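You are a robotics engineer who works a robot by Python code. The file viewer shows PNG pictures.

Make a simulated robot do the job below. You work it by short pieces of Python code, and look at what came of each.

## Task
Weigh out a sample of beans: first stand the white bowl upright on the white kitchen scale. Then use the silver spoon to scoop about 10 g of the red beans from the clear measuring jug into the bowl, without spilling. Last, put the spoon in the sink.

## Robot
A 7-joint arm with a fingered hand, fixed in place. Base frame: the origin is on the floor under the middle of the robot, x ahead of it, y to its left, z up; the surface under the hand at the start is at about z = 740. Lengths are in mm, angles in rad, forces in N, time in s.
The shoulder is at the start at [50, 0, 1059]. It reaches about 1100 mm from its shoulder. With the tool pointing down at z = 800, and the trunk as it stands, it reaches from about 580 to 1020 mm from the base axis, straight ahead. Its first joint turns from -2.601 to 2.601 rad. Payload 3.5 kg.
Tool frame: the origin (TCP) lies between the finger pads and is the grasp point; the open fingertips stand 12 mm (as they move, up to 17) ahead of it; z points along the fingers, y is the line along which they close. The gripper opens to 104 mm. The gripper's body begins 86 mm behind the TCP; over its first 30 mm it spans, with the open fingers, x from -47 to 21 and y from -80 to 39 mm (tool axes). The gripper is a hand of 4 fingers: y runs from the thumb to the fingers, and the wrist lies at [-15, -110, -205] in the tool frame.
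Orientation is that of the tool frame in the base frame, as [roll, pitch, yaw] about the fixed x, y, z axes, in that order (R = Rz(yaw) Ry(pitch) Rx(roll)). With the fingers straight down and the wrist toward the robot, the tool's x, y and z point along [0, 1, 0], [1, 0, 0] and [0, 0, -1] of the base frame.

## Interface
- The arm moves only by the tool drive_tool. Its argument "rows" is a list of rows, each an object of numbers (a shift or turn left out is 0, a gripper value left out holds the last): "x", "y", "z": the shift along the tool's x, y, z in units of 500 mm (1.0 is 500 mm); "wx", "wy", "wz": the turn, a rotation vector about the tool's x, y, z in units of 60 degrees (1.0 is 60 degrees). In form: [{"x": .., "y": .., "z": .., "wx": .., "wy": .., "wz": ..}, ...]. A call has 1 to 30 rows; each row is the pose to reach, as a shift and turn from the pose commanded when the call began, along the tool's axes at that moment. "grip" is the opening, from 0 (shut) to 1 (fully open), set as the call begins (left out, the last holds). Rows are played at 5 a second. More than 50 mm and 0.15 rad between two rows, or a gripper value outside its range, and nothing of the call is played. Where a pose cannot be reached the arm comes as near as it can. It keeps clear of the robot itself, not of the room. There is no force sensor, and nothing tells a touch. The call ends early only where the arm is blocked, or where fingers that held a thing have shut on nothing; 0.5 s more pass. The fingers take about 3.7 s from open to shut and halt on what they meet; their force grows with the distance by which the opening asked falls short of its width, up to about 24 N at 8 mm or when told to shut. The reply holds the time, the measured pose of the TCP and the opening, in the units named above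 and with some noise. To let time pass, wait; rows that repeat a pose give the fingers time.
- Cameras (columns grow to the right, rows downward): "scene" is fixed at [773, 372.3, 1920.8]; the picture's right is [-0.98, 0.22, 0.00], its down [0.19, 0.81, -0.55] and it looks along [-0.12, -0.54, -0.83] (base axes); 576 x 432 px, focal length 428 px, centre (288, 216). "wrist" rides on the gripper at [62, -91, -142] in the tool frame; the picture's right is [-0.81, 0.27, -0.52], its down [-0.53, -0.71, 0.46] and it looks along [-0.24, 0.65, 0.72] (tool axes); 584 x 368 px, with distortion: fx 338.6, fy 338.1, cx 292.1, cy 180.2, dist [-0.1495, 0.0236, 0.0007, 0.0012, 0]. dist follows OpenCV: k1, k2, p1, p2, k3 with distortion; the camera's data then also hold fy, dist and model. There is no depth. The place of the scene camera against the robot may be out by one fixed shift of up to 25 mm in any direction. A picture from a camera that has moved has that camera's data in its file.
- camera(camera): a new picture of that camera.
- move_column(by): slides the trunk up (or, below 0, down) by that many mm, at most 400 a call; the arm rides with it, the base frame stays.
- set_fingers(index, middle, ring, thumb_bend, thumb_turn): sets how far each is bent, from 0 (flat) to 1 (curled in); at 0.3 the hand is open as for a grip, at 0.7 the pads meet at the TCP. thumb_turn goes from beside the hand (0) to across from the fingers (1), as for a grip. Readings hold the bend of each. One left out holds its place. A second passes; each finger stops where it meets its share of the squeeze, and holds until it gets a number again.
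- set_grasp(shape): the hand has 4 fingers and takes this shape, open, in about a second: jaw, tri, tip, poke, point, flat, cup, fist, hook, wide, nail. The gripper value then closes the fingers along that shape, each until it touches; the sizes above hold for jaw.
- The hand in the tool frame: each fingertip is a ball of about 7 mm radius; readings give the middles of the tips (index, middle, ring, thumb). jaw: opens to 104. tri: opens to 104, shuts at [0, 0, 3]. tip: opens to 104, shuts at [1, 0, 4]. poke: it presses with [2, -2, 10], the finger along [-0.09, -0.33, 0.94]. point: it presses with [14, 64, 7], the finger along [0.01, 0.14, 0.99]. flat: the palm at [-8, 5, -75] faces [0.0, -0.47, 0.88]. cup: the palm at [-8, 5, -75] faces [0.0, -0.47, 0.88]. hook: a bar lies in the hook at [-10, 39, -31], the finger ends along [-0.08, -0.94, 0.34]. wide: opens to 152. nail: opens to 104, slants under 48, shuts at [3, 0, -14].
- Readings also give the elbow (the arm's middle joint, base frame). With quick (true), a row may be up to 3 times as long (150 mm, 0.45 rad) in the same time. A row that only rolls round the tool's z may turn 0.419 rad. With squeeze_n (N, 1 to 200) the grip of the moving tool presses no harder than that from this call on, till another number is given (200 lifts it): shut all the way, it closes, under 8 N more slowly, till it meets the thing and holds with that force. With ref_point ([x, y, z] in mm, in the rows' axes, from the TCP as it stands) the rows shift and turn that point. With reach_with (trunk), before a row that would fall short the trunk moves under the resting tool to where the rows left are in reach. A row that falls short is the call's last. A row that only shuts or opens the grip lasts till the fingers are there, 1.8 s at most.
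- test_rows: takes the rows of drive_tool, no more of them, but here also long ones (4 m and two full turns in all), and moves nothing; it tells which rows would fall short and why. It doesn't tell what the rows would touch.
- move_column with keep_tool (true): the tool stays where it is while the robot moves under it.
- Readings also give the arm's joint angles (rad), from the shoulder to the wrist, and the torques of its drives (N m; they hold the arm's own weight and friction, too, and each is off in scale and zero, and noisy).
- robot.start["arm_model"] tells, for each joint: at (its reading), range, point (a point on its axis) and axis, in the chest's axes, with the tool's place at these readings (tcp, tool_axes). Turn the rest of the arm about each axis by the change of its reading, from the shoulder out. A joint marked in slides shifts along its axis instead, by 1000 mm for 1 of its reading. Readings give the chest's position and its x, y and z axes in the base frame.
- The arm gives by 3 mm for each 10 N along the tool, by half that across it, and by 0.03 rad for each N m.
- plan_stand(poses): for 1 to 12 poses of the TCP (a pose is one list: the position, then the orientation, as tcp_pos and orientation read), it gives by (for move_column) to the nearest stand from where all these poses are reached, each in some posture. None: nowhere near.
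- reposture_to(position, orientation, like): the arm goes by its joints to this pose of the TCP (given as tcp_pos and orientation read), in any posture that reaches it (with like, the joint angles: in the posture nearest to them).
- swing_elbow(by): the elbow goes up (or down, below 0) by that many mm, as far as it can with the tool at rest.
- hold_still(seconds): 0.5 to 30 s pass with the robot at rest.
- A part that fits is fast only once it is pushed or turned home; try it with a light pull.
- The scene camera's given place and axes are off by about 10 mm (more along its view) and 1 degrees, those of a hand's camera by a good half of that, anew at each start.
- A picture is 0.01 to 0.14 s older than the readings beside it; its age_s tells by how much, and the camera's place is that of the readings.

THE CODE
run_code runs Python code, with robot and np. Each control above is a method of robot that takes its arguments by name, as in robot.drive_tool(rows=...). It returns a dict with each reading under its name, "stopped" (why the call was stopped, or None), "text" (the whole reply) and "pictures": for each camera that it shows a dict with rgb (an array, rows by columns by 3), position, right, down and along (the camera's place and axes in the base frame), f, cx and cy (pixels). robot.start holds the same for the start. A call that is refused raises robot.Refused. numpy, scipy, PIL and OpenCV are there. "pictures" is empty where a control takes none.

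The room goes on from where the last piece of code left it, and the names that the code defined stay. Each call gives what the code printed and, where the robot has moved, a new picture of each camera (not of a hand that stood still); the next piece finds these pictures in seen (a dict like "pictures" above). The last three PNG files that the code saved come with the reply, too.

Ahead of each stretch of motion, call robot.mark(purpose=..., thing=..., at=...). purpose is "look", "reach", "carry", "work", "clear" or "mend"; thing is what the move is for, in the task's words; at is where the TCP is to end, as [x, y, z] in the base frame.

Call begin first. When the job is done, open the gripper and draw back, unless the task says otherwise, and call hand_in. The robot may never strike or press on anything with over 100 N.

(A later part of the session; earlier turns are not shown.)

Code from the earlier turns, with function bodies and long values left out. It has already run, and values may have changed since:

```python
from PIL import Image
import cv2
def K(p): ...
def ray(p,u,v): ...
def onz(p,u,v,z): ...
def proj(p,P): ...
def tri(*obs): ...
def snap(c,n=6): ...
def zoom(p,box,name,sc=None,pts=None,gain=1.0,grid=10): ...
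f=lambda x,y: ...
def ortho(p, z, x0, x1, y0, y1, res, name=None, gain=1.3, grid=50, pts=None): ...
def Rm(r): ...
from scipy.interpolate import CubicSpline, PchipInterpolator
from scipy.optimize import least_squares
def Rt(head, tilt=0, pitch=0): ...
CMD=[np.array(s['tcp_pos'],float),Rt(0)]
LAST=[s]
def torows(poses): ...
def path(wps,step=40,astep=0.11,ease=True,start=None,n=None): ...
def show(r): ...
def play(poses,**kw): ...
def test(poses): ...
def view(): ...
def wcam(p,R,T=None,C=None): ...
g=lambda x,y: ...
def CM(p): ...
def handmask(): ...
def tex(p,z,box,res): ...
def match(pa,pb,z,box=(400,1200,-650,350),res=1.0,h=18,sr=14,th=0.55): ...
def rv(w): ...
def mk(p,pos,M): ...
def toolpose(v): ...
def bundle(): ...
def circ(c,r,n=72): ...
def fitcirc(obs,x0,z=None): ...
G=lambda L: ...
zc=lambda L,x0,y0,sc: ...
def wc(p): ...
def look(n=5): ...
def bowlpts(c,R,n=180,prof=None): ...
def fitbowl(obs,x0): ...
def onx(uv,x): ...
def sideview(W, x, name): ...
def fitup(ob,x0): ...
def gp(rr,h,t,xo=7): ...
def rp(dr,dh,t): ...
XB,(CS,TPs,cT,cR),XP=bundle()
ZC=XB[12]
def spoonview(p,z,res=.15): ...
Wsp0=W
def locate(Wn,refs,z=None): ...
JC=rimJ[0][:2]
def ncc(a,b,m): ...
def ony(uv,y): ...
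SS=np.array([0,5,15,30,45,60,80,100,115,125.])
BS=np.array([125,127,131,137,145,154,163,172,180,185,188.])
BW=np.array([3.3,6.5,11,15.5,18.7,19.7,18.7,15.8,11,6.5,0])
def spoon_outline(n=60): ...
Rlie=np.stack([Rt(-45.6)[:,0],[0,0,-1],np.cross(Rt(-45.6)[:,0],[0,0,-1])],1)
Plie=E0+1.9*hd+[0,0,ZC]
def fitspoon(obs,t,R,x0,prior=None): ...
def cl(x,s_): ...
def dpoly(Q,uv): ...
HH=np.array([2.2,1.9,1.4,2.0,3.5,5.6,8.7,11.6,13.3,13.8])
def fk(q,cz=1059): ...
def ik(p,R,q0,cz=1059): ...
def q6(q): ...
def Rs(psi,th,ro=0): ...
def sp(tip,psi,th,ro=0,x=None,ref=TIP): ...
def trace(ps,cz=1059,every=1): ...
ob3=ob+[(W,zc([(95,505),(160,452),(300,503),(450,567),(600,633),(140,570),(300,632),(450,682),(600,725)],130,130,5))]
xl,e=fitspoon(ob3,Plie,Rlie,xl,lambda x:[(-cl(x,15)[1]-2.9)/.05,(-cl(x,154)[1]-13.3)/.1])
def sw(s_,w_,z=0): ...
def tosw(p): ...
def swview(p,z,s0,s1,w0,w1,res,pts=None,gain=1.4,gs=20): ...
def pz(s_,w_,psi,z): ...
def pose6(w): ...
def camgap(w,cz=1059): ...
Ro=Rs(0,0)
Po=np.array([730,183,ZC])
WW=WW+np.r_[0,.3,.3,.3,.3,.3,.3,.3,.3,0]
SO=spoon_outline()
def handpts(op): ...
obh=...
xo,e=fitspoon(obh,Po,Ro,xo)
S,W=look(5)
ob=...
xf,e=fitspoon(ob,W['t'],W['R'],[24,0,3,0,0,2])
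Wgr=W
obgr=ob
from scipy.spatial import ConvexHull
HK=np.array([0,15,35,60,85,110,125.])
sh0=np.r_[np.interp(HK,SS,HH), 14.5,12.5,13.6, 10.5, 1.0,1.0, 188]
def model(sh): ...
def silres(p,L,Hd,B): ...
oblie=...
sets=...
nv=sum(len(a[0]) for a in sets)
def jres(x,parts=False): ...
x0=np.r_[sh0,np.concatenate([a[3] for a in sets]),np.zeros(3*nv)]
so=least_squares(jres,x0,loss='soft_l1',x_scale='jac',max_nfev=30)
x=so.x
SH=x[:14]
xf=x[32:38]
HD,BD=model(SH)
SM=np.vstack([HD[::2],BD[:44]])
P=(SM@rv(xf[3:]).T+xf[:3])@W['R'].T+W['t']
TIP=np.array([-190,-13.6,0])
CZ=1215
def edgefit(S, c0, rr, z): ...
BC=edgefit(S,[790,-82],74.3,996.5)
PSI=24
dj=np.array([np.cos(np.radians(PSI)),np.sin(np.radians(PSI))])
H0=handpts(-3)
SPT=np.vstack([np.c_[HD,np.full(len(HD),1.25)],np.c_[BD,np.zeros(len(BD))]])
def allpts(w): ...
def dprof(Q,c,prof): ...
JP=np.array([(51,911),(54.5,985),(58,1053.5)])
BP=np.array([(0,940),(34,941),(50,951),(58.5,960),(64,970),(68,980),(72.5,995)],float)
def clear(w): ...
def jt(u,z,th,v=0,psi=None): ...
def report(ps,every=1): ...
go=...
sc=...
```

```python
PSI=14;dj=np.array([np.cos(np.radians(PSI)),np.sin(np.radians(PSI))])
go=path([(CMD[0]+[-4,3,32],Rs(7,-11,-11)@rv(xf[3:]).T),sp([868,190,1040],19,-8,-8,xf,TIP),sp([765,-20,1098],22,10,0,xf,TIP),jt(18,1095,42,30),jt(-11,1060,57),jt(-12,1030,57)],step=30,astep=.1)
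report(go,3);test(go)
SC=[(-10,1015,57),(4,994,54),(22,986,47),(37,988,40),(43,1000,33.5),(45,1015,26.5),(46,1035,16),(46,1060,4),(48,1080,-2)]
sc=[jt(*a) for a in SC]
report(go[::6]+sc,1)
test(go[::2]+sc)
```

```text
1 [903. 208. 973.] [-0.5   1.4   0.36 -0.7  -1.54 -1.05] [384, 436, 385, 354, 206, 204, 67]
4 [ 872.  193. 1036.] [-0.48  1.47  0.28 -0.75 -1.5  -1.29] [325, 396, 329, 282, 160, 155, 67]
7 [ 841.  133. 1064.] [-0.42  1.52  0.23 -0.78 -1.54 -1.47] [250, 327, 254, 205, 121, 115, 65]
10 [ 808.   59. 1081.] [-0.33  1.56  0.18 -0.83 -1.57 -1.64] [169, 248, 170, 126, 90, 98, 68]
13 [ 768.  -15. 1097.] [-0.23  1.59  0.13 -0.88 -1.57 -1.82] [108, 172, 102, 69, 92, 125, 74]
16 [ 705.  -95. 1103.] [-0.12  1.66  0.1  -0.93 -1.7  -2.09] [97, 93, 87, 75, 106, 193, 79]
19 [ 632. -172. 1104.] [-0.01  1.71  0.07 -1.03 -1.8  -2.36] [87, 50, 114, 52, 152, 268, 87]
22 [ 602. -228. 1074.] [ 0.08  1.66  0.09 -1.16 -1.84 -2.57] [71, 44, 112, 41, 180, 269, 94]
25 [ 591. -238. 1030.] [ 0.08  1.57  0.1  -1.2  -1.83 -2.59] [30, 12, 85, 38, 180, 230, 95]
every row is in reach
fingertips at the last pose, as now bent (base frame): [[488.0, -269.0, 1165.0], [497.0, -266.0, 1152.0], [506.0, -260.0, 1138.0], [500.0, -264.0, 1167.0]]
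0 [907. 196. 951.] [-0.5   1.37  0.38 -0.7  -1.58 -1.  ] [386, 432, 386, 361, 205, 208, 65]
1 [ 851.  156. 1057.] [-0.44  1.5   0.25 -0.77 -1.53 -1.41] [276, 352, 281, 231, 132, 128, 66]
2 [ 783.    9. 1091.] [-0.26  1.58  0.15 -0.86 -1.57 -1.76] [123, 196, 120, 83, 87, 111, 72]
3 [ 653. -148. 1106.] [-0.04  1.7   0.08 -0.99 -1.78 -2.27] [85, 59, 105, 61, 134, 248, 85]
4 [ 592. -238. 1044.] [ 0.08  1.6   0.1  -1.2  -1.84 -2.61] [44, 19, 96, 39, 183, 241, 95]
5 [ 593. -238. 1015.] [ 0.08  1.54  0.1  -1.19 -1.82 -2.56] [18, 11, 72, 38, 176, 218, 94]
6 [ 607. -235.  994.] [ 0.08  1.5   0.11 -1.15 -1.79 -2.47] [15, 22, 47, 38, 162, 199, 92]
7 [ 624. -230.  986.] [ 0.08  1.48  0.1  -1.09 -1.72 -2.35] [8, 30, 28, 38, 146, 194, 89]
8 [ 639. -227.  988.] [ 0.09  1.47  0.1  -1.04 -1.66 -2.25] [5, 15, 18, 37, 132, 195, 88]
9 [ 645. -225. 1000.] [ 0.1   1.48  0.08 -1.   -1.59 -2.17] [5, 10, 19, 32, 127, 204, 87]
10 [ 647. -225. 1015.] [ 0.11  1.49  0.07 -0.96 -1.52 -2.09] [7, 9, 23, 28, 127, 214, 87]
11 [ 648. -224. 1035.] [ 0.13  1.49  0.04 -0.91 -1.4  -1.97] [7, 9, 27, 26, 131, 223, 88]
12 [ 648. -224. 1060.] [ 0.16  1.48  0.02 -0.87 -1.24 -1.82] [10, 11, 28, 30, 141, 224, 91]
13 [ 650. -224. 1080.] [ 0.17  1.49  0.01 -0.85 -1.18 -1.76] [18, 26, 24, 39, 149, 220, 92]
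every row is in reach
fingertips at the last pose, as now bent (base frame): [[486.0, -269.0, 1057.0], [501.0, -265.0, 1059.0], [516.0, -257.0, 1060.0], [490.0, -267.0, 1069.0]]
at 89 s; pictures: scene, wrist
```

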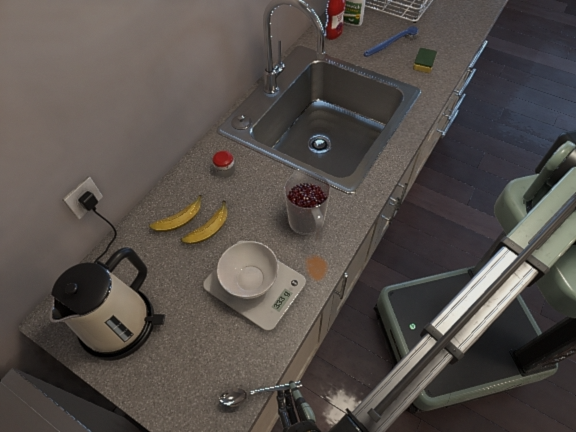

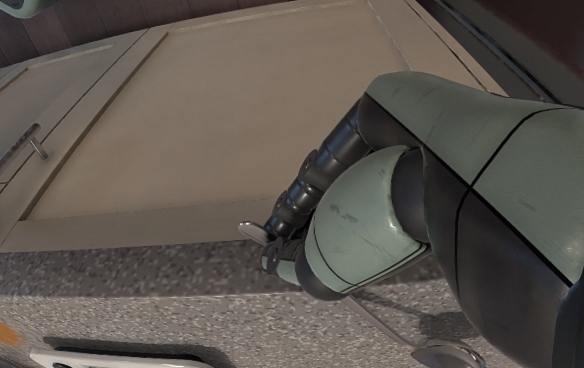

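```python
go=path([(CMD[0]+[-4,3,32],Rs(7,-11,-11)@rv(xf[3:]).T),sp([872,182,1040],19,-8,-8,xf,TIP),sp([775,-28,1098],22,10,0,xf,TIP),jt(22,1097,40,32),jt(-7,1066,55)],step=30,astep=.1)
test(go)
robot.mark(purpose='carry',thing='silver spoon',at=go[-1][0].tolist())
r=play(go);print(r['fingertips'],r['bend'])
def spts(W): return (SM@rv(xf[3:]).T+xf[:3])@W['R'].T+W['t']
def jugshots():
    P=np.vstack([spts(W)[::2],circ([*JC,1054.5],59,40)])
    zoom(W,(200,190,510,368),'b.png',sc=5,grid=50,gain=1.5,pts=proj(W,P))
    zoom(S,(275,120,385,245),'c.png',sc=10,gain=1.5,pts=proj(S,P))
S,W=look(6);jugshots()
```

```text
every row is in reach
fingertips at the last pose, as now bent (base frame): [[488.0, -268.0, 1197.0], [498.0, -266.0, 1184.0], [507.0, -259.0, 1171.0], [500.0, -264.0, 1200.0]]
t 94.6 stop None tcp [492.2, -262.6, 1196.4] err [-0.5 -0.6  2.3] [ 0.18 -0.01 -0.02] grip 0.0 
 q [0.087, 1.648, 0.061, 0.04, -1.199, -1.843, -2.634] tq [0.68, 13.86, 3.91, 1.28, -0.89, 0.03, -0.19] chest 1214.4
[[5.9, 5.3, 4.9], [-11.0, 2.5, 3.2], [-28.2, -0.3, -0.3], [-0.6, -8.0, 3.2]] [0.7, 0.71, 0.72, 0.7, 1.0]
at 95 s; pictures: scene, wrist, b.png, c.png
```

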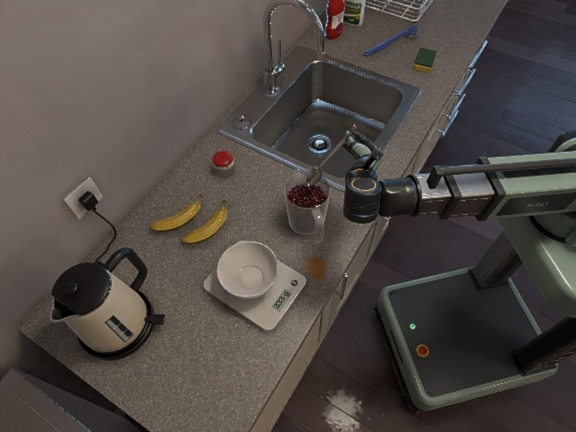

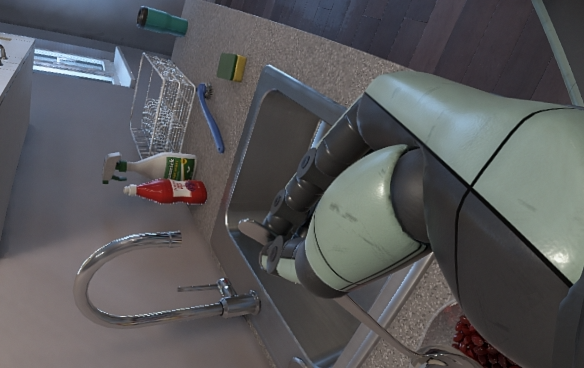

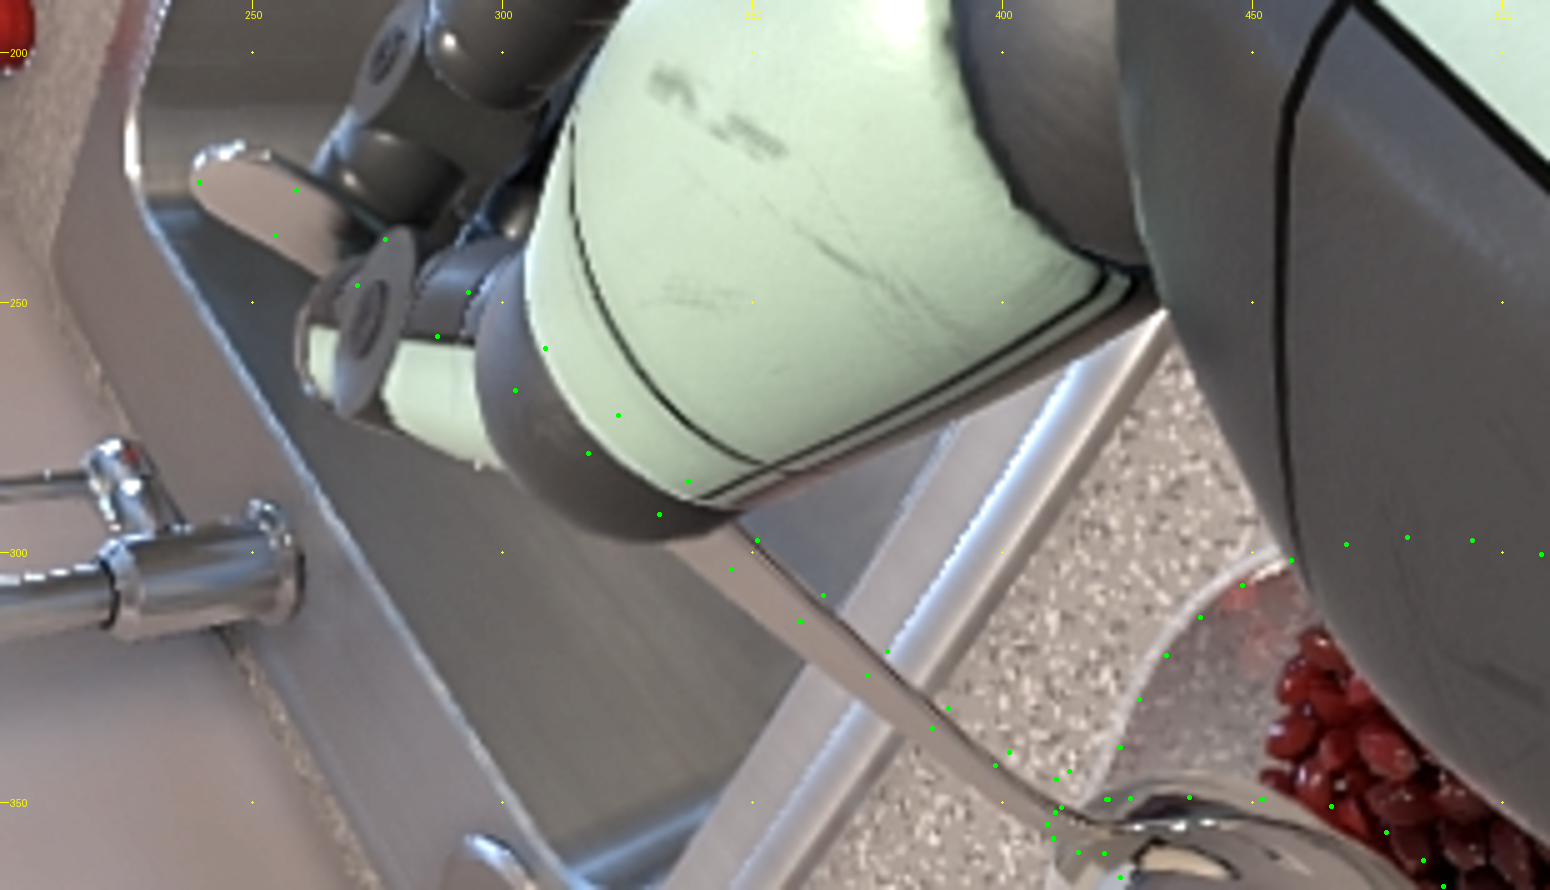

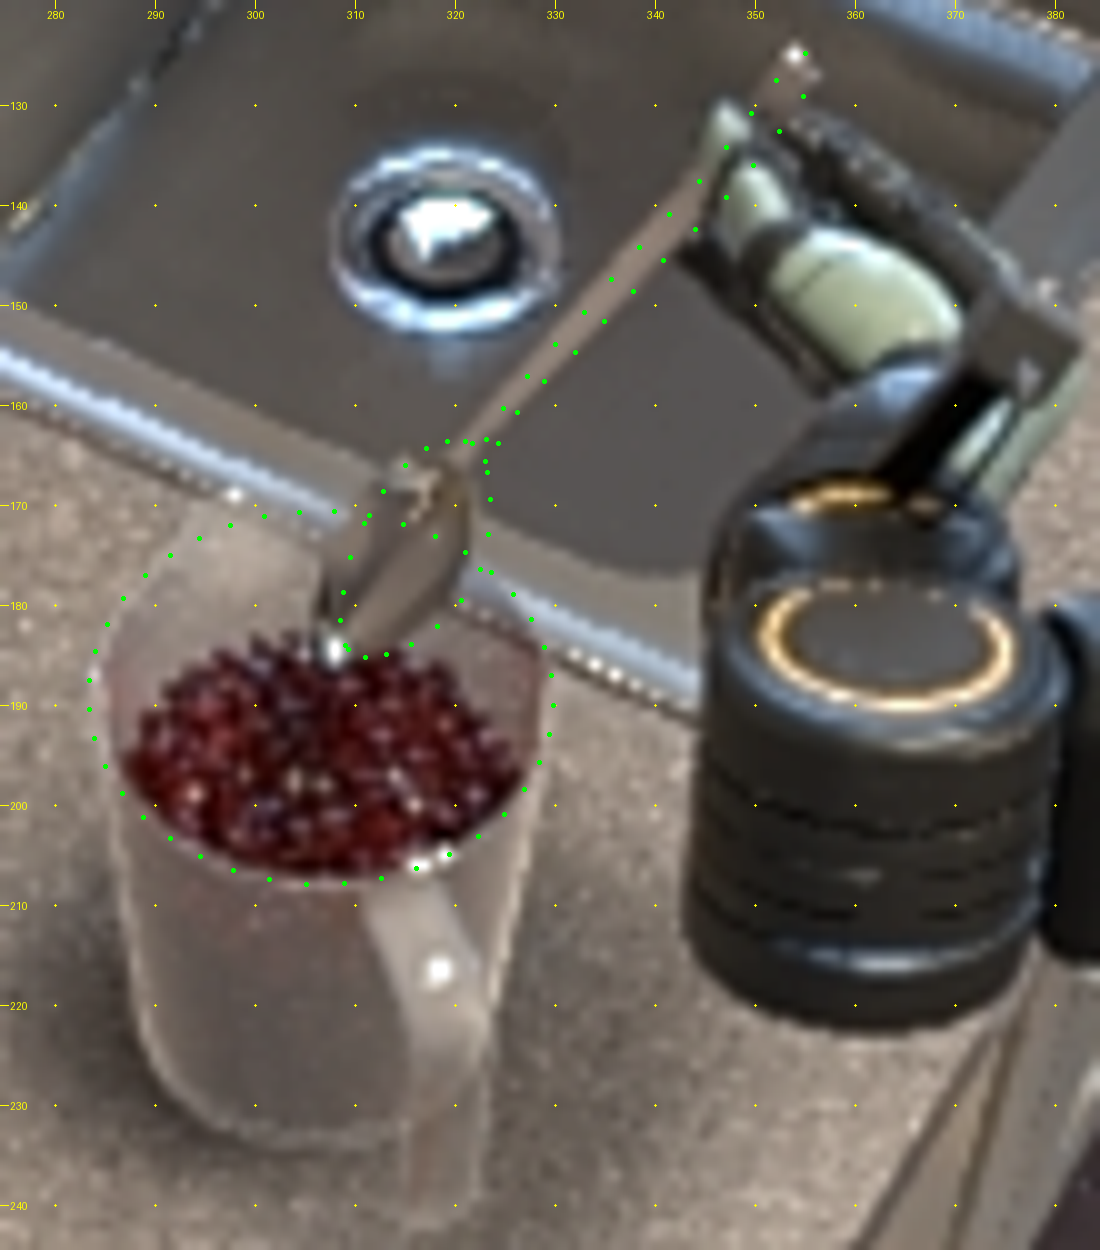

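```python
def refit(obs,W,x0):
    def res(y):
        M=W['R']@rv(y[3:6]);c=W['R']@y[:3]+W['t'];o=[]
        for p,L in obs:
            dd=0 if 'dist' in p else y[6:9]
            o+=silres(p,L,HD@M.T+c+dd,BD@M.T+c+dd)
        g_=rv(y[3:6])@[-24,-1.6,0]+y[:3]
        return np.r_[o,y[6:9]/1.0,(g_[1]+2)/.7,(g_[2]-1.5)/2]
    so=least_squares(res,np.r_[x0,0,0,0],loss='soft_l1');y=so.x
    print(y,round(float(np.sqrt((so.fun**2).mean())),2),'tip',rv(y[3:6])@TIP+y[:3]);return y[:6]
ob=[(W,zc([(190,175),(235,140),(300,168),(230,225),(310,270),(670,548),(740,520),(800,655),(850,622),(950,762),(980,737),(1050,825),(1200,773),(1300,795),(1380,850),(1110,870)],200,190,5)),
 (S,zc([(800,42),(690,180),(680,238),(600,280),(615,305),(500,393),(512,412),(325,650),(315,590),(345,510),(400,455),(472,510),(455,590),(400,640)],275,120,10))]
xj=refit(ob,W,xf);Wj=W
def sbs(Ws,name,box=(225,205,500,368),sc=3,gain=1.4):
    ims=[np.array(Image.fromarray(np.clip(w['rgb']*gain,0,255).astype('u1')).crop(box).resize(((box[2]-box[0])*sc,(box[3]-box[1])*sc),Image.BICUBIC)) for w in Ws]
    Image.fromarray(np.hstack(ims)).save(name)
sbs([Wgr,Wj],'a.png',(228,205,300,285),10)
```

```text
[24.108  1.025  0.753  5.29  -0.027  2.969  1.563 -0.791  0.384] 2.16 tip [-164.934  -22.323   -1.043]
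at 95 s; pictures: a.png
```

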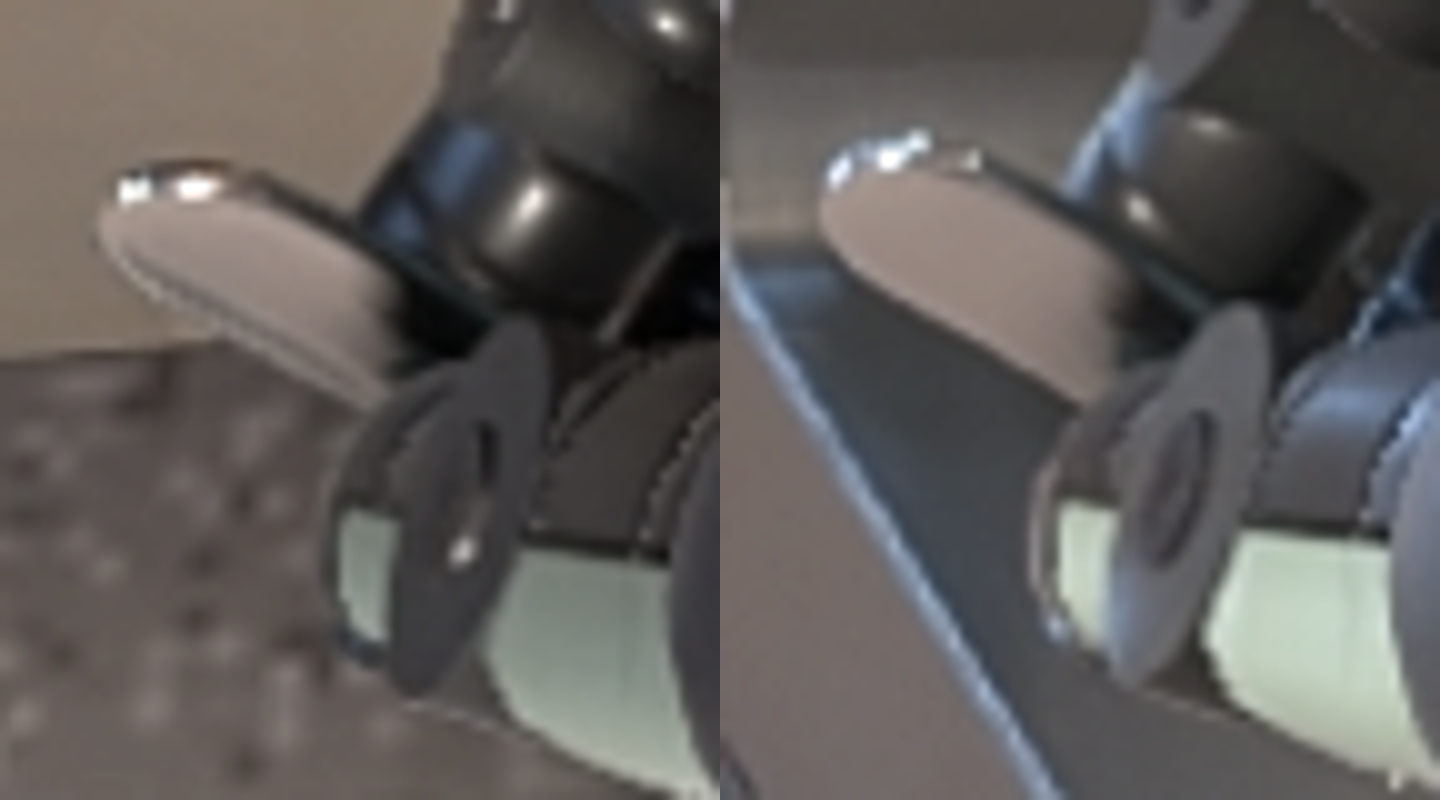

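```python
xf=np.array([24.1,.4,.8,4.5,.3,1.3])
ps=path([jt(-12,1035,57),jt(-10,1015,57),jt(3,995,54),jt(20,987,47.5)],step=9,astep=.05)
robot.mark(purpose='work',thing='red beans',at=jt(48,1080,-2)[0].tolist())
r=play(ps);print(r['fingertips'],r['bend'])
S,W=look(4);jugshots()
```

```text
t 97.6 stop None tcp [502.8, -261.0, 1101.3] err [-0.9 -1.6  1.2] [ 0.07  0.02 -0.26] grip 0.0 
 q [0.091, 1.489, 0.066, 0.045, -1.089, -1.759, -2.382] tq [0.51, 13.89, -1.96, -2.89, -0.68, -0.12, -0.27] chest 1214.4
[[5.9, 5.3, 4.9], [-11.0, 2.5, 3.2], [-28.2, -0.3, -0.3], [-0.7, -8.0, 2.2]] [0.7, 0.71, 0.72, 0.69, 1.0]
at 102 s; pictures: scene, wrist, b.png, c.png
```

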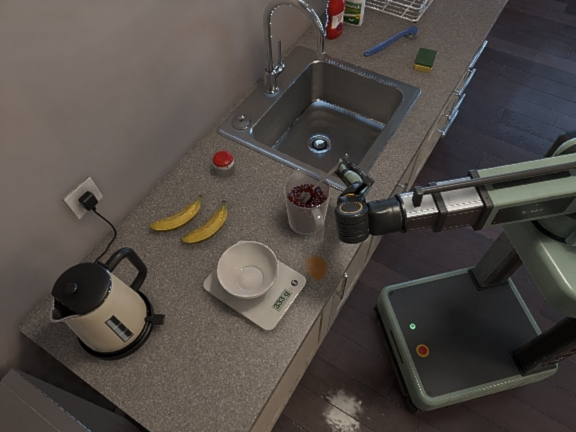

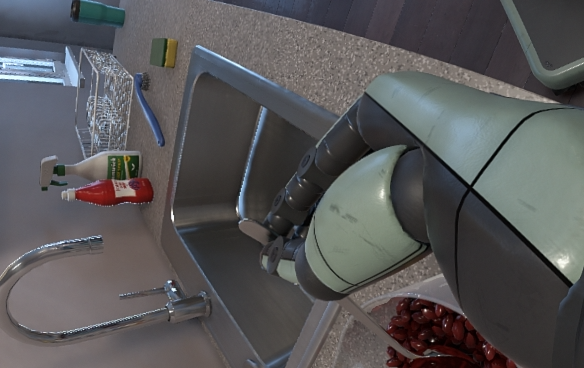

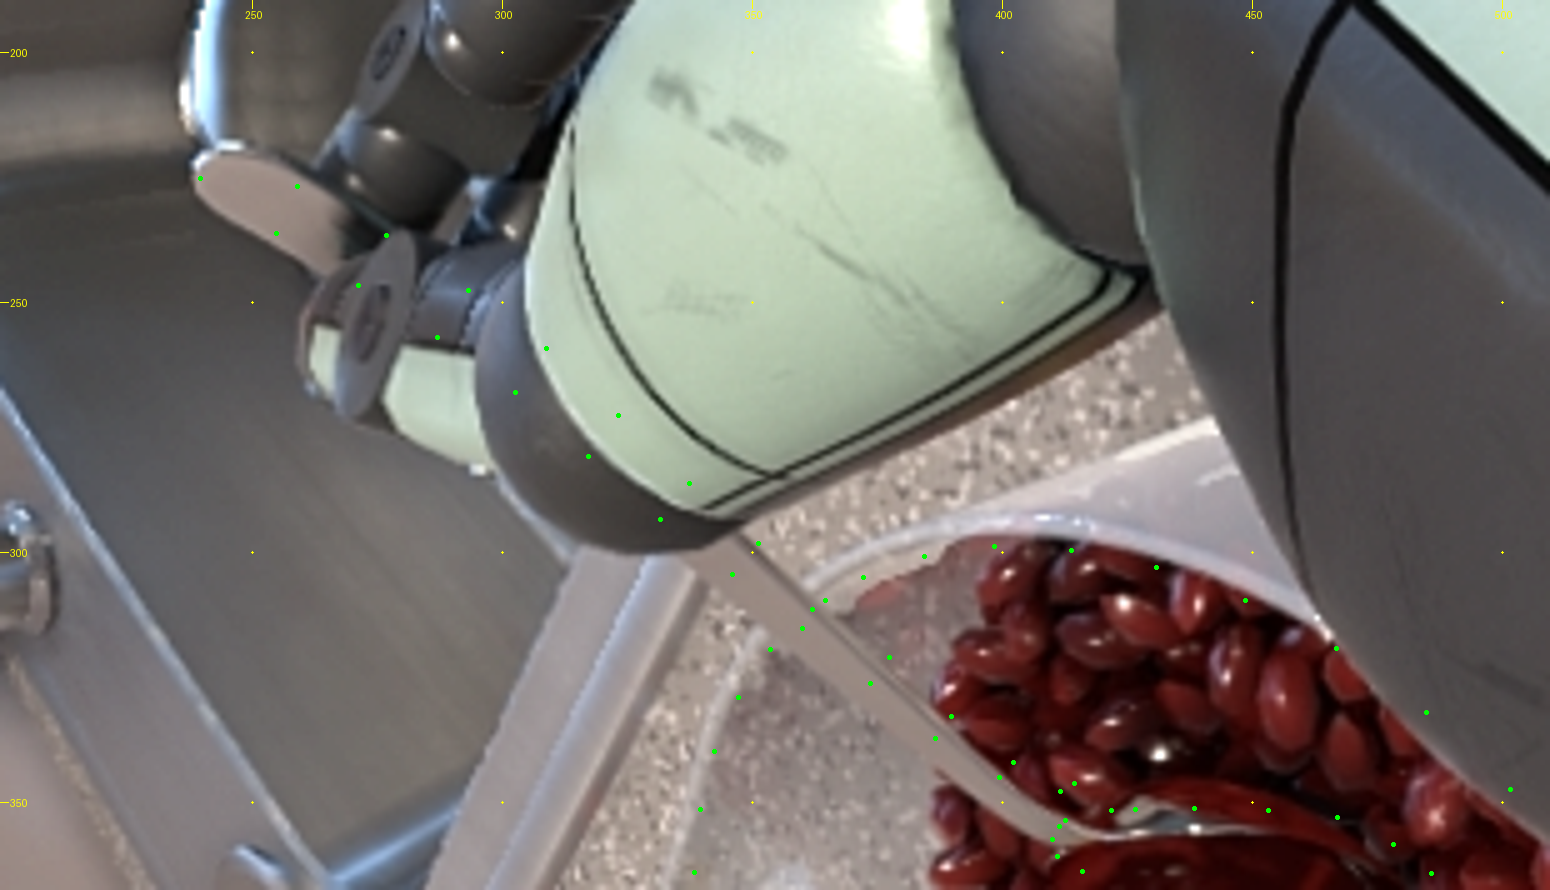

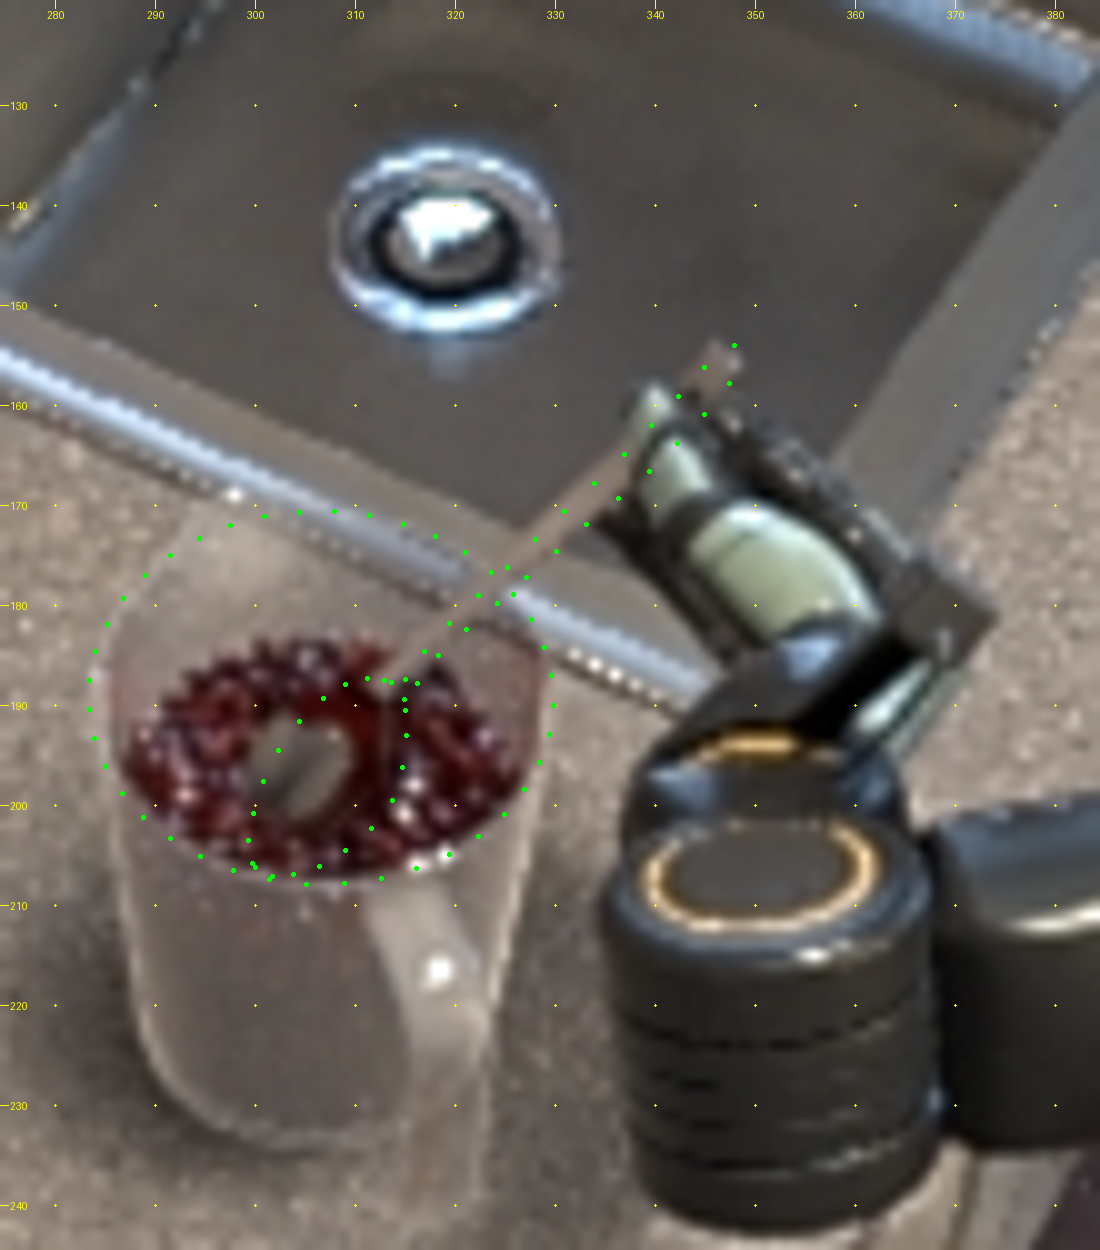

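```python
SC=[(29,979,48),(37,979,44.5),(42,990,39),(44,1002,33),(45,1015,27),(46,1035,16.5),(46,1060,4),(47,1078,-2)]
ps=path([jt(*a) for a in SC],step=8,astep=.045)
report(ps,3)
r=play(ps);print(r['fingertips'],r['bend'])
S,W=look(6);jugshots()
zoom(S,(270,155,340,215),'a.png',sc=18,gain=1.8,grid=100)
```

```text
1 [ 630. -229.  982.] [ 0.08  1.48  0.12 -1.09 -1.76 -2.37] [10, 25, 21, 38, 141, 182, 89]
4 [ 642. -226.  985.] [ 0.09  1.48  0.11 -1.04 -1.7  -2.28] [7, 12, 13, 37, 130, 185, 87]
7 [ 646. -225. 1000.] [ 0.1   1.49  0.09 -0.99 -1.63 -2.19] [7, 9, 18, 32, 127, 201, 86]
10 [ 647. -225. 1017.] [ 0.12  1.5   0.07 -0.94 -1.55 -2.11] [8, 9, 23, 28, 127, 213, 86]
13 [ 647. -225. 1031.] [ 0.13  1.5   0.05 -0.9  -1.46 -2.02] [8, 9, 27, 27, 130, 221, 87]
16 [ 648. -224. 1045.] [ 0.15  1.5   0.03 -0.86 -1.36 -1.93] [7, 9, 28, 27, 134, 224, 88]
19 [ 648. -224. 1062.] [ 0.16  1.49  0.02 -0.84 -1.26 -1.85] [11, 13, 28, 31, 142, 224, 90]
22 [ 649. -224. 1078.] [ 0.17  1.5   0.01 -0.82 -1.2  -1.8 ] [16, 25, 25, 37, 149, 221, 92]
t 110.4 stop None tcp [488.2, -264.9, 1060.0] err [ 0.1 -1.6  1.5] [-0.1   0.07 -0.19] grip 0.0 
 q [0.176, 1.503, 0.009, 0.002, -0.815, -1.204, -1.803] tq [0.89, 12.63, -1.46, -2.94, -0.57, 0.26, -0.23] chest 1214.4
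[[5.2, 4.3, 3.1], [-11.0, 2.5, 3.2], [-28.5, 1.3, 0.2], [-0.7, -8.0, 2.2]] [0.71, 0.71, 0.72, 0.68, 1.0]
at 111 s; pictures: scene, wrist, b.png, c.png, a.png
```

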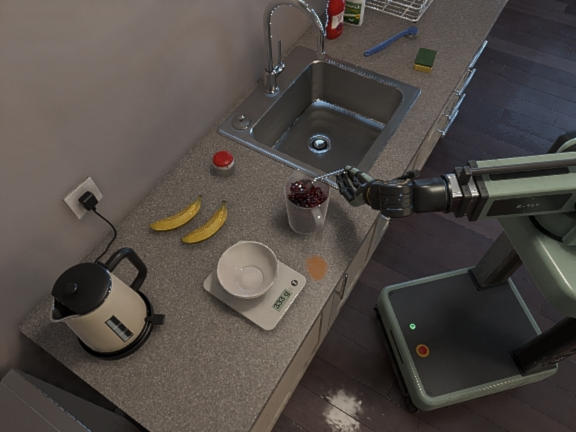

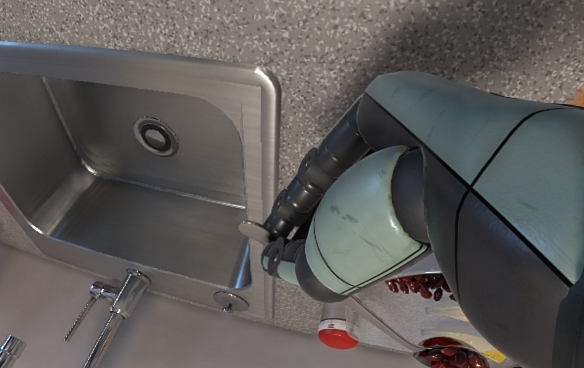

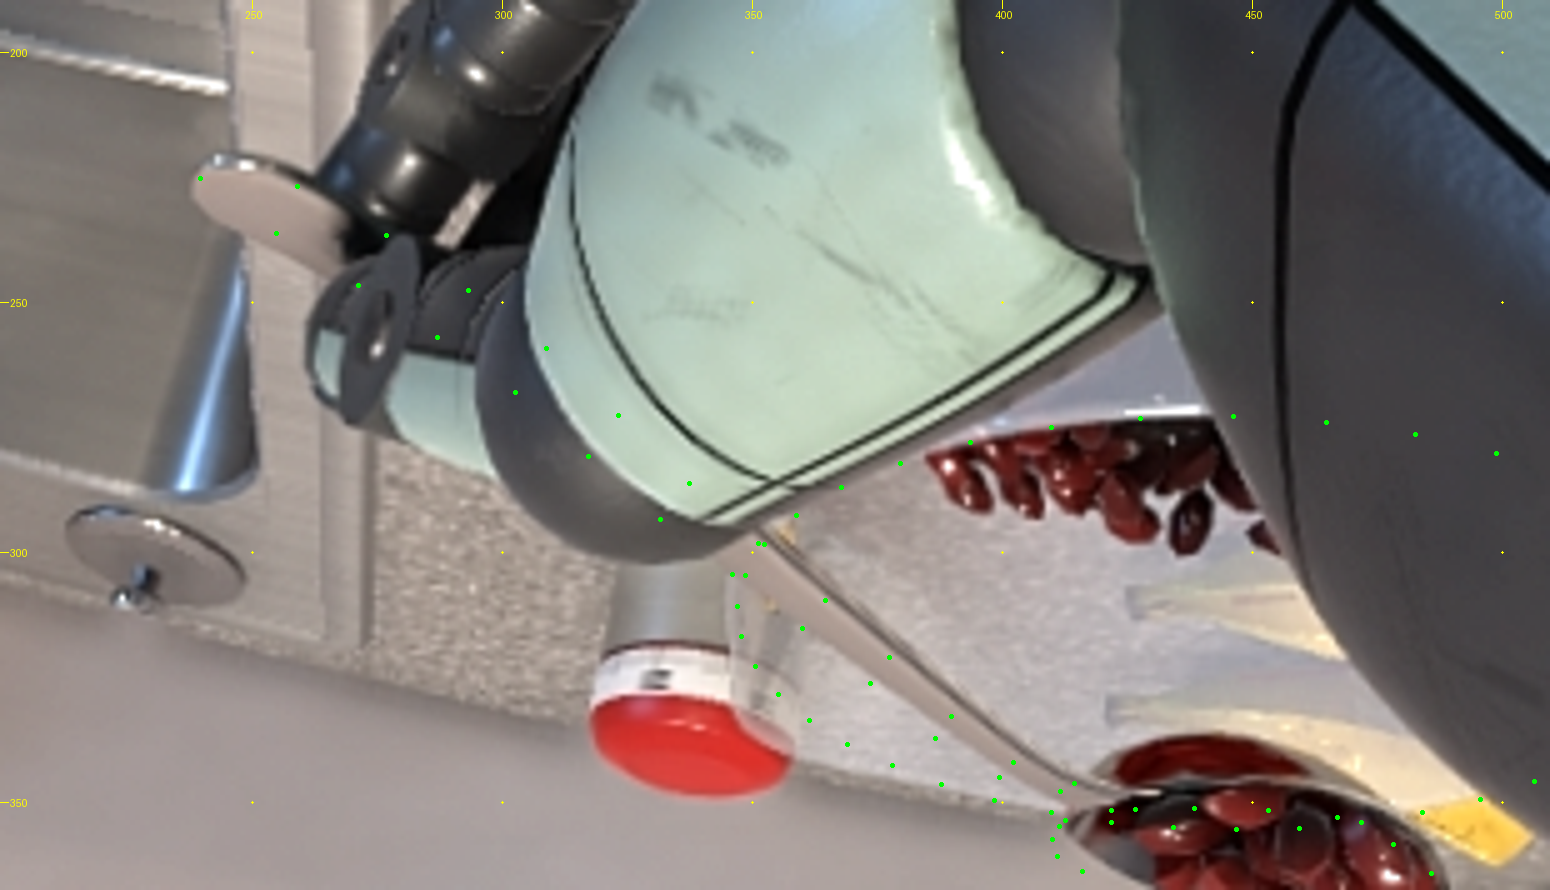

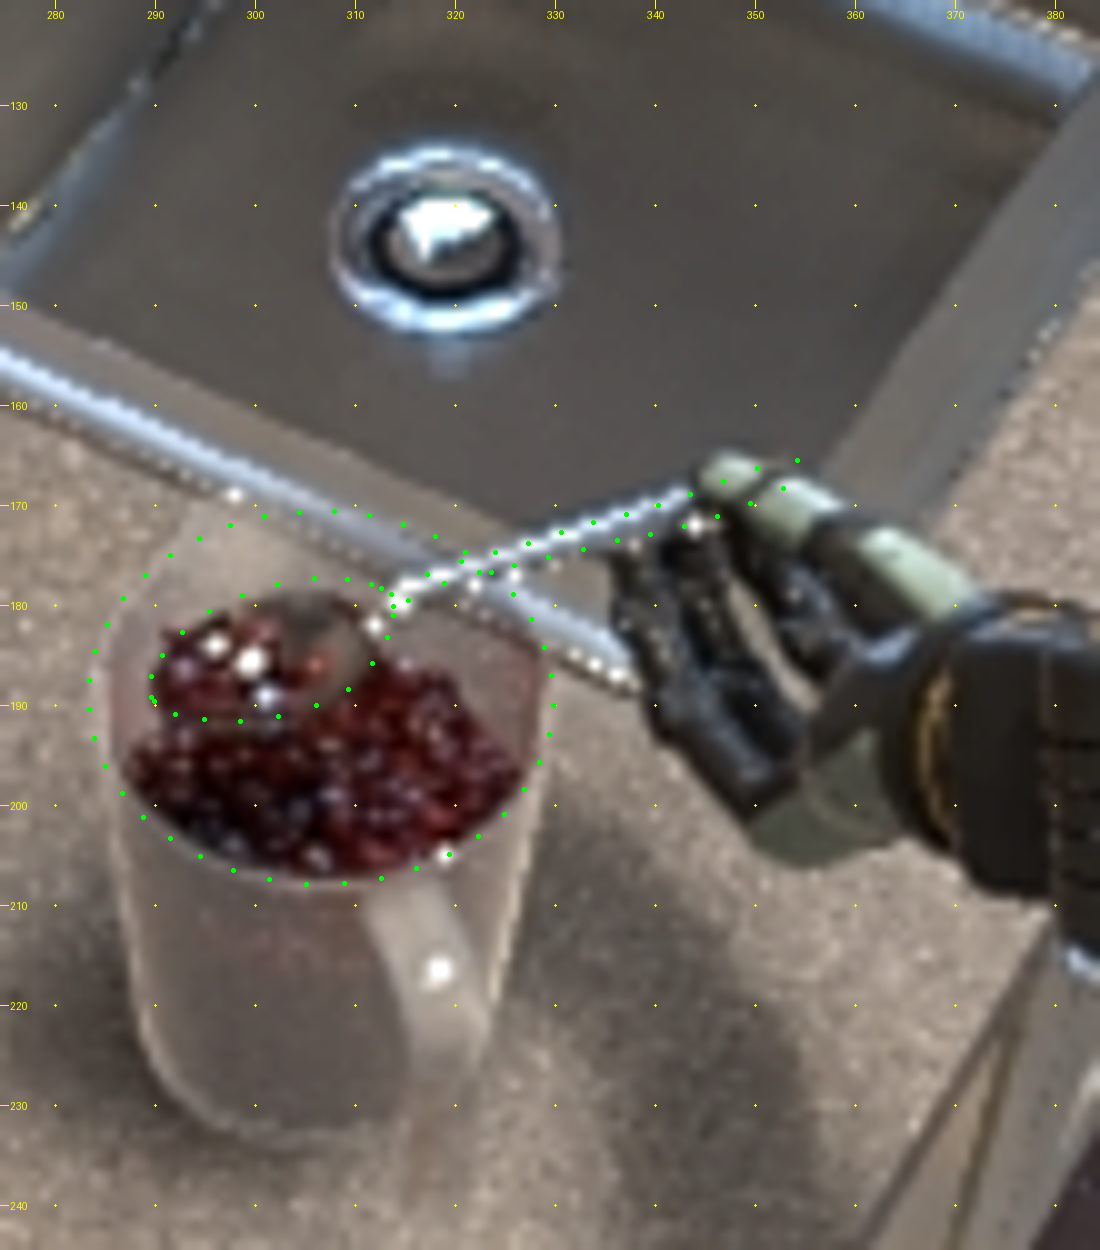

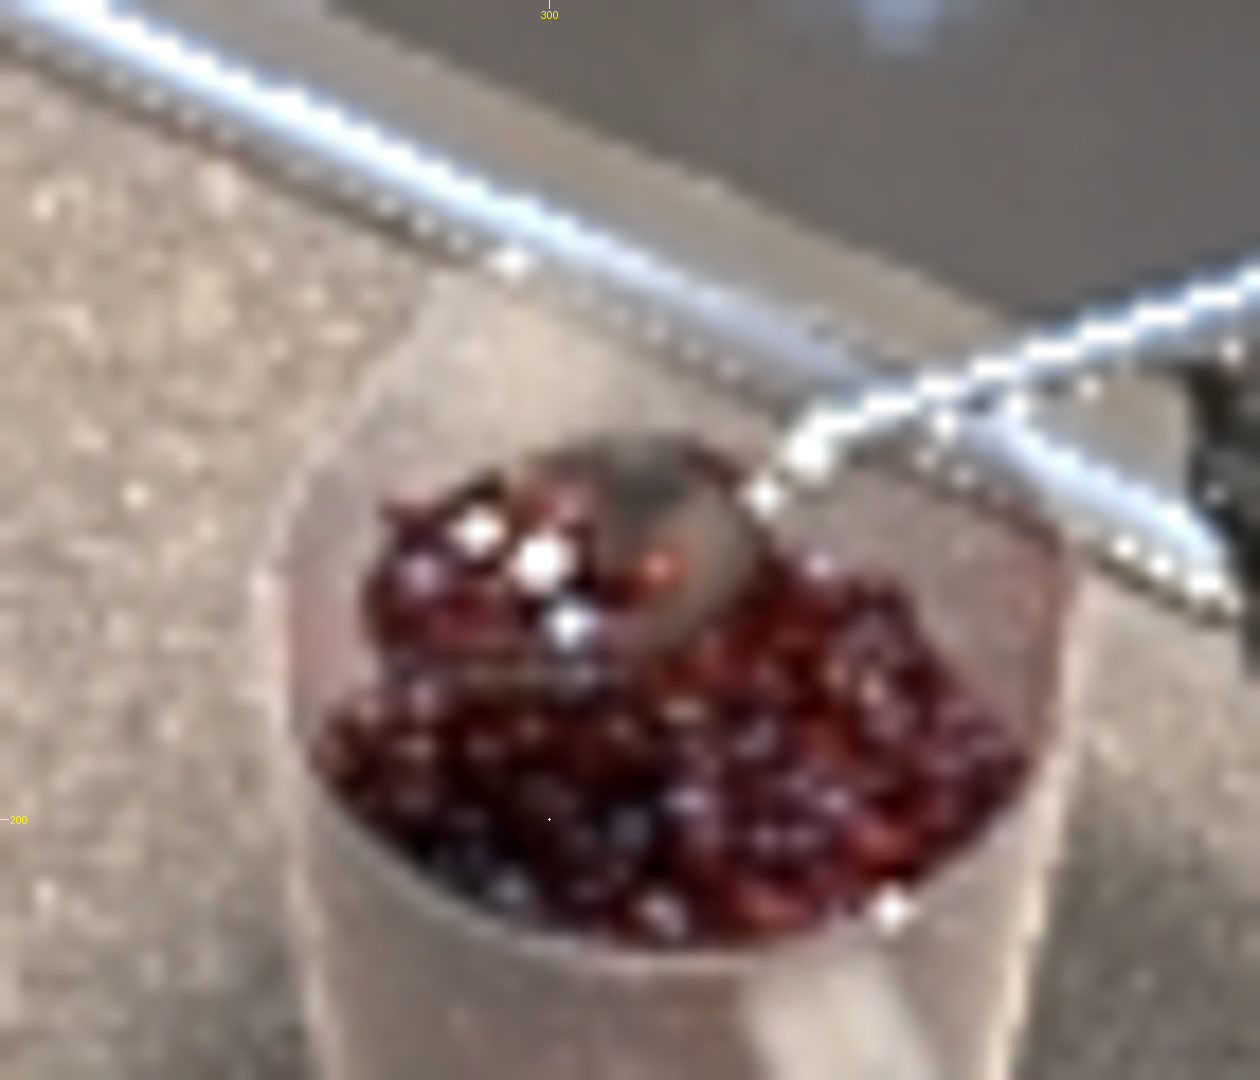

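```python
ob=[(W,zc([(190,185),(230,150),(300,178),(230,230),(310,272),(730,565),(765,530),(850,660),(880,628),(990,760),(1010,733),(1065,828),(1130,878),(1130,748),(1230,733),(1330,768),(1420,840)],200,190,5)),
 (S,zc([(650,492),(500,553),(300,590),(370,650),(250,715)],275,120,10))]
xc=refit(ob,W,xf)
xf=np.array([24.1,-.3,.8,4.5,.3,-1.0])
PB=28;db=np.array([np.cos(np.radians(PB)),np.sin(np.radians(PB))])
def bt(u,z,th): return sp([*(BC+u*db),z],PB,th,0,xf,TIP)
CARRY=[jt(52,1112,-7),sp([676,-200,1140],16,-7,0,xf,TIP),sp([745,-130,1135],23,-5,0,xf,TIP),bt(20,1085,2),bt(24,1020,10),bt(22,978,21)]
ps=path(CARRY,step=17,astep=.05)
report(ps,2)
POUR=[bt(14,964,33),bt(6,957,48),bt(0,955,62),bt(-3,957,72)]
report(ps[::8]+POUR);test(ps[::2]+POUR)
```

```text
[23.619  0.331  1.537  3.276  0.027  0.188  0.59  -0.687  0.281] 1.38 tip [-166.335  -13.874    0.83 ]
1 [ 650. -224. 1087.] [ 0.18  1.51  0.   -0.8  -1.17 -1.78] [23, 31, 24, 43, 153, 221, 92]
3 [ 656. -220. 1118.] [ 0.18  1.56  0.   -0.78 -1.15 -1.76] [43, 54, 23, 62, 168, 218, 93]
5 [ 677. -199. 1140.] [ 0.14  1.61  0.02 -0.77 -1.2  -1.8 ] [56, 68, 33, 54, 167, 205, 92]
7 [ 701. -174. 1138.] [ 0.09  1.61  0.03 -0.77 -1.21 -1.81] [52, 68, 31, 37, 147, 183, 92]
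9 [ 728. -147. 1136.] [ 0.05  1.61  0.05 -0.77 -1.21 -1.82] [52, 82, 29, 29, 131, 159, 92]
11 [ 754. -122. 1132.] [ 0.01  1.61  0.08 -0.77 -1.22 -1.83] [52, 101, 30, 25, 120, 135, 92]
13 [ 786.  -95. 1114.] [-0.03  1.59  0.11 -0.79 -1.24 -1.84] [42, 124, 31, 23, 106, 102, 91]
15 [ 806.  -76. 1089.] [-0.05  1.55  0.13 -0.8  -1.24 -1.86] [35, 141, 33, 29, 93, 75, 91]
17 [ 810.  -73. 1045.] [-0.06  1.5   0.15 -0.84 -1.27 -1.88] [24, 141, 32, 26, 58, 50, 91]
19 [ 811.  -72. 1010.] [-0.08  1.46  0.16 -0.87 -1.31 -1.91] [27, 144, 34, 32, 33, 40, 90]
21 [810. -73. 987.] [-0.09  1.44  0.18 -0.89 -1.37 -1.96] [30, 146, 36, 34, 20, 37, 89]
23 [809. -73. 978.] [-0.09  1.44  0.18 -0.91 -1.4  -1.99] [31, 146, 37, 35, 16, 36, 88]
0 [ 649. -224. 1076.] [ 0.18  1.5   0.01 -0.81 -1.19 -1.79] [17, 23, 25, 37, 147, 221, 92]
1 [ 714. -161. 1137.] [ 0.07  1.61  0.04 -0.77 -1.21 -1.81] [51, 74, 30, 31, 139, 170, 92]
2 [ 809.  -73. 1071.] [-0.06  1.53  0.14 -0.82 -1.25 -1.87] [29, 141, 31, 26, 80, 64, 91]
3 [802. -77. 964.] [-0.11  1.45  0.21 -0.97 -1.55 -2.14] [37, 145, 40, 31, 20, 41, 87]
4 [795. -81. 957.] [-0.13  1.46  0.24 -1.07 -1.71 -2.34] [66, 148, 58, 51, 15, 49, 89]
5 [790. -84. 955.] [-0.15  1.47  0.28 -1.19 -1.84 -2.54] [102, 152, 89, 85, 13, 60, 93]
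6 [787. -85. 957.] [-0.17  1.46  0.31 -1.3  -1.91 -2.69] [128, 156, 114, 110, 15, 71, 96]
would fall short: row 2 (row 2: joint 3, 4 at its end (1 is at the shoulder); short by 7.0 mm and 0.052 rad; another posture of the arm reaches the last pose; with reach_with the robot looks for a place from which the rows are in reach)
fingertips at the last pose, as now bent (base frame): [[727.0, -121.0, 1115.0], [732.0, -118.0, 1100.0], [737.0, -111.0, 1085.0], [738.0, -114.0, 1114.0]]
at 111 s; pictures: scene, wrist
```

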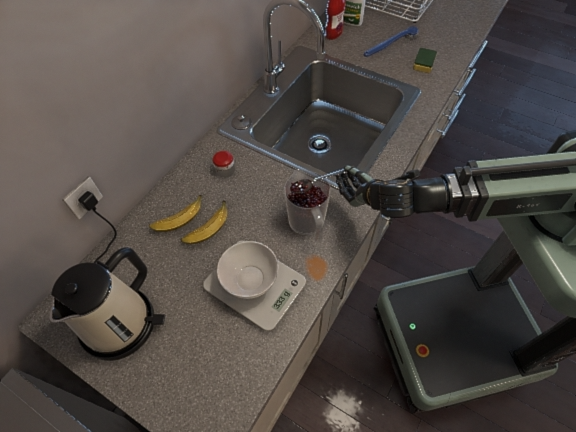

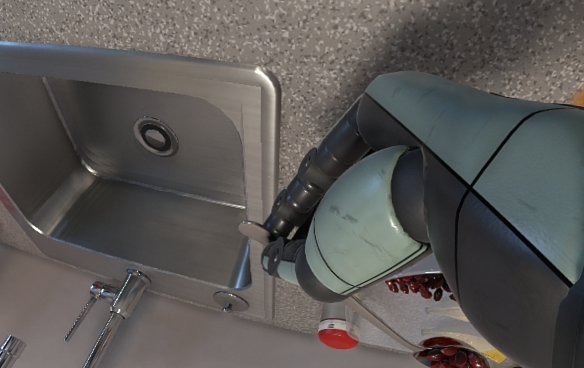

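```python
xf=np.array([23.8,.3,1.3,3.8,.1,.2])
p1=path([jt(48,1112,-8,0,8)],step=10,astep=.04)
C2=[sp([678,-200,1135],12,-6,0,xf,TIP),sp([745,-130,1130],22,-4,0,xf,TIP),bt(20,1082,2),bt(24,1020,9),bt(22,976,19)]
p2=path(C2,step=16,astep=.05,start=p1[-1])
report(p1+p2,3);test(p1+p2)
robot.mark(purpose='carry',thing='red beans',at=p2[-1][0].tolist())
if 'every row' in robot.test_rows(rows=torows(p1))['text']:
    r=play(p1)
    S,W=look(6)
    zoom(S,(270,150,340,210),'a.png',sc=16,gain=1.8,grid=100)
    zoom(W,(395,320,510,368),'b.png',sc=12,gain=1.8,grid=100)
```

```text
1 [ 650. -224. 1082.] [ 0.16  1.5   0.01 -0.82 -1.21 -1.76] [20, 28, 24, 39, 150, 219, 91]
4 [ 650. -224. 1104.] [ 0.13  1.53  0.01 -0.83 -1.25 -1.65] [33, 45, 25, 51, 163, 213, 87]
7 [ 653. -221. 1116.] [ 0.12  1.55  0.01 -0.83 -1.27 -1.63] [41, 54, 26, 56, 169, 210, 86]
10 [ 681. -197. 1135.] [ 0.09  1.6   0.03 -0.82 -1.3  -1.73] [53, 62, 31, 47, 159, 195, 86]
13 [ 718. -159. 1132.] [ 0.04  1.6   0.05 -0.81 -1.27 -1.78] [50, 72, 29, 27, 133, 164, 88]
16 [ 755. -122. 1127.] [-0.    1.6   0.08 -0.8  -1.26 -1.82] [50, 99, 29, 24, 115, 133, 90]
19 [ 796.  -87. 1102.] [-0.05  1.56  0.12 -0.82 -1.26 -1.85] [37, 131, 30, 23, 98, 88, 90]
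22 [ 810.  -73. 1053.] [-0.07  1.5   0.14 -0.85 -1.27 -1.87] [24, 140, 31, 25, 64, 53, 91]
25 [811. -72. 998.] [-0.08  1.44  0.17 -0.89 -1.32 -1.91] [28, 145, 35, 35, 23, 38, 89]
28 [809. -73. 976.] [-0.09  1.42  0.18 -0.92 -1.38 -1.96] [30, 146, 36, 38, 11, 36, 88]
every row is in reach
fingertips at the last pose, as now bent (base frame): [[662.0, -155.0, 1016.0], [676.0, -148.0, 1012.0], [689.0, -137.0, 1008.0], [670.0, -150.0, 1026.0]]
t 112.6 stop None tcp [489.5, -247.3, 1077.0] err [ 1.2 -2.   1.3] [-0.01 -0.   -0.01] grip 0.0 
 q [0.127, 1.539, 0.009, 0.003, -0.836, -1.26, -1.623] tq [0.05, 12.1, -0.03, -1.57, -0.7, 0.18, -0.2] chest 1214.4
at 113 s; pictures: scene, wrist, a.png, b.png
```

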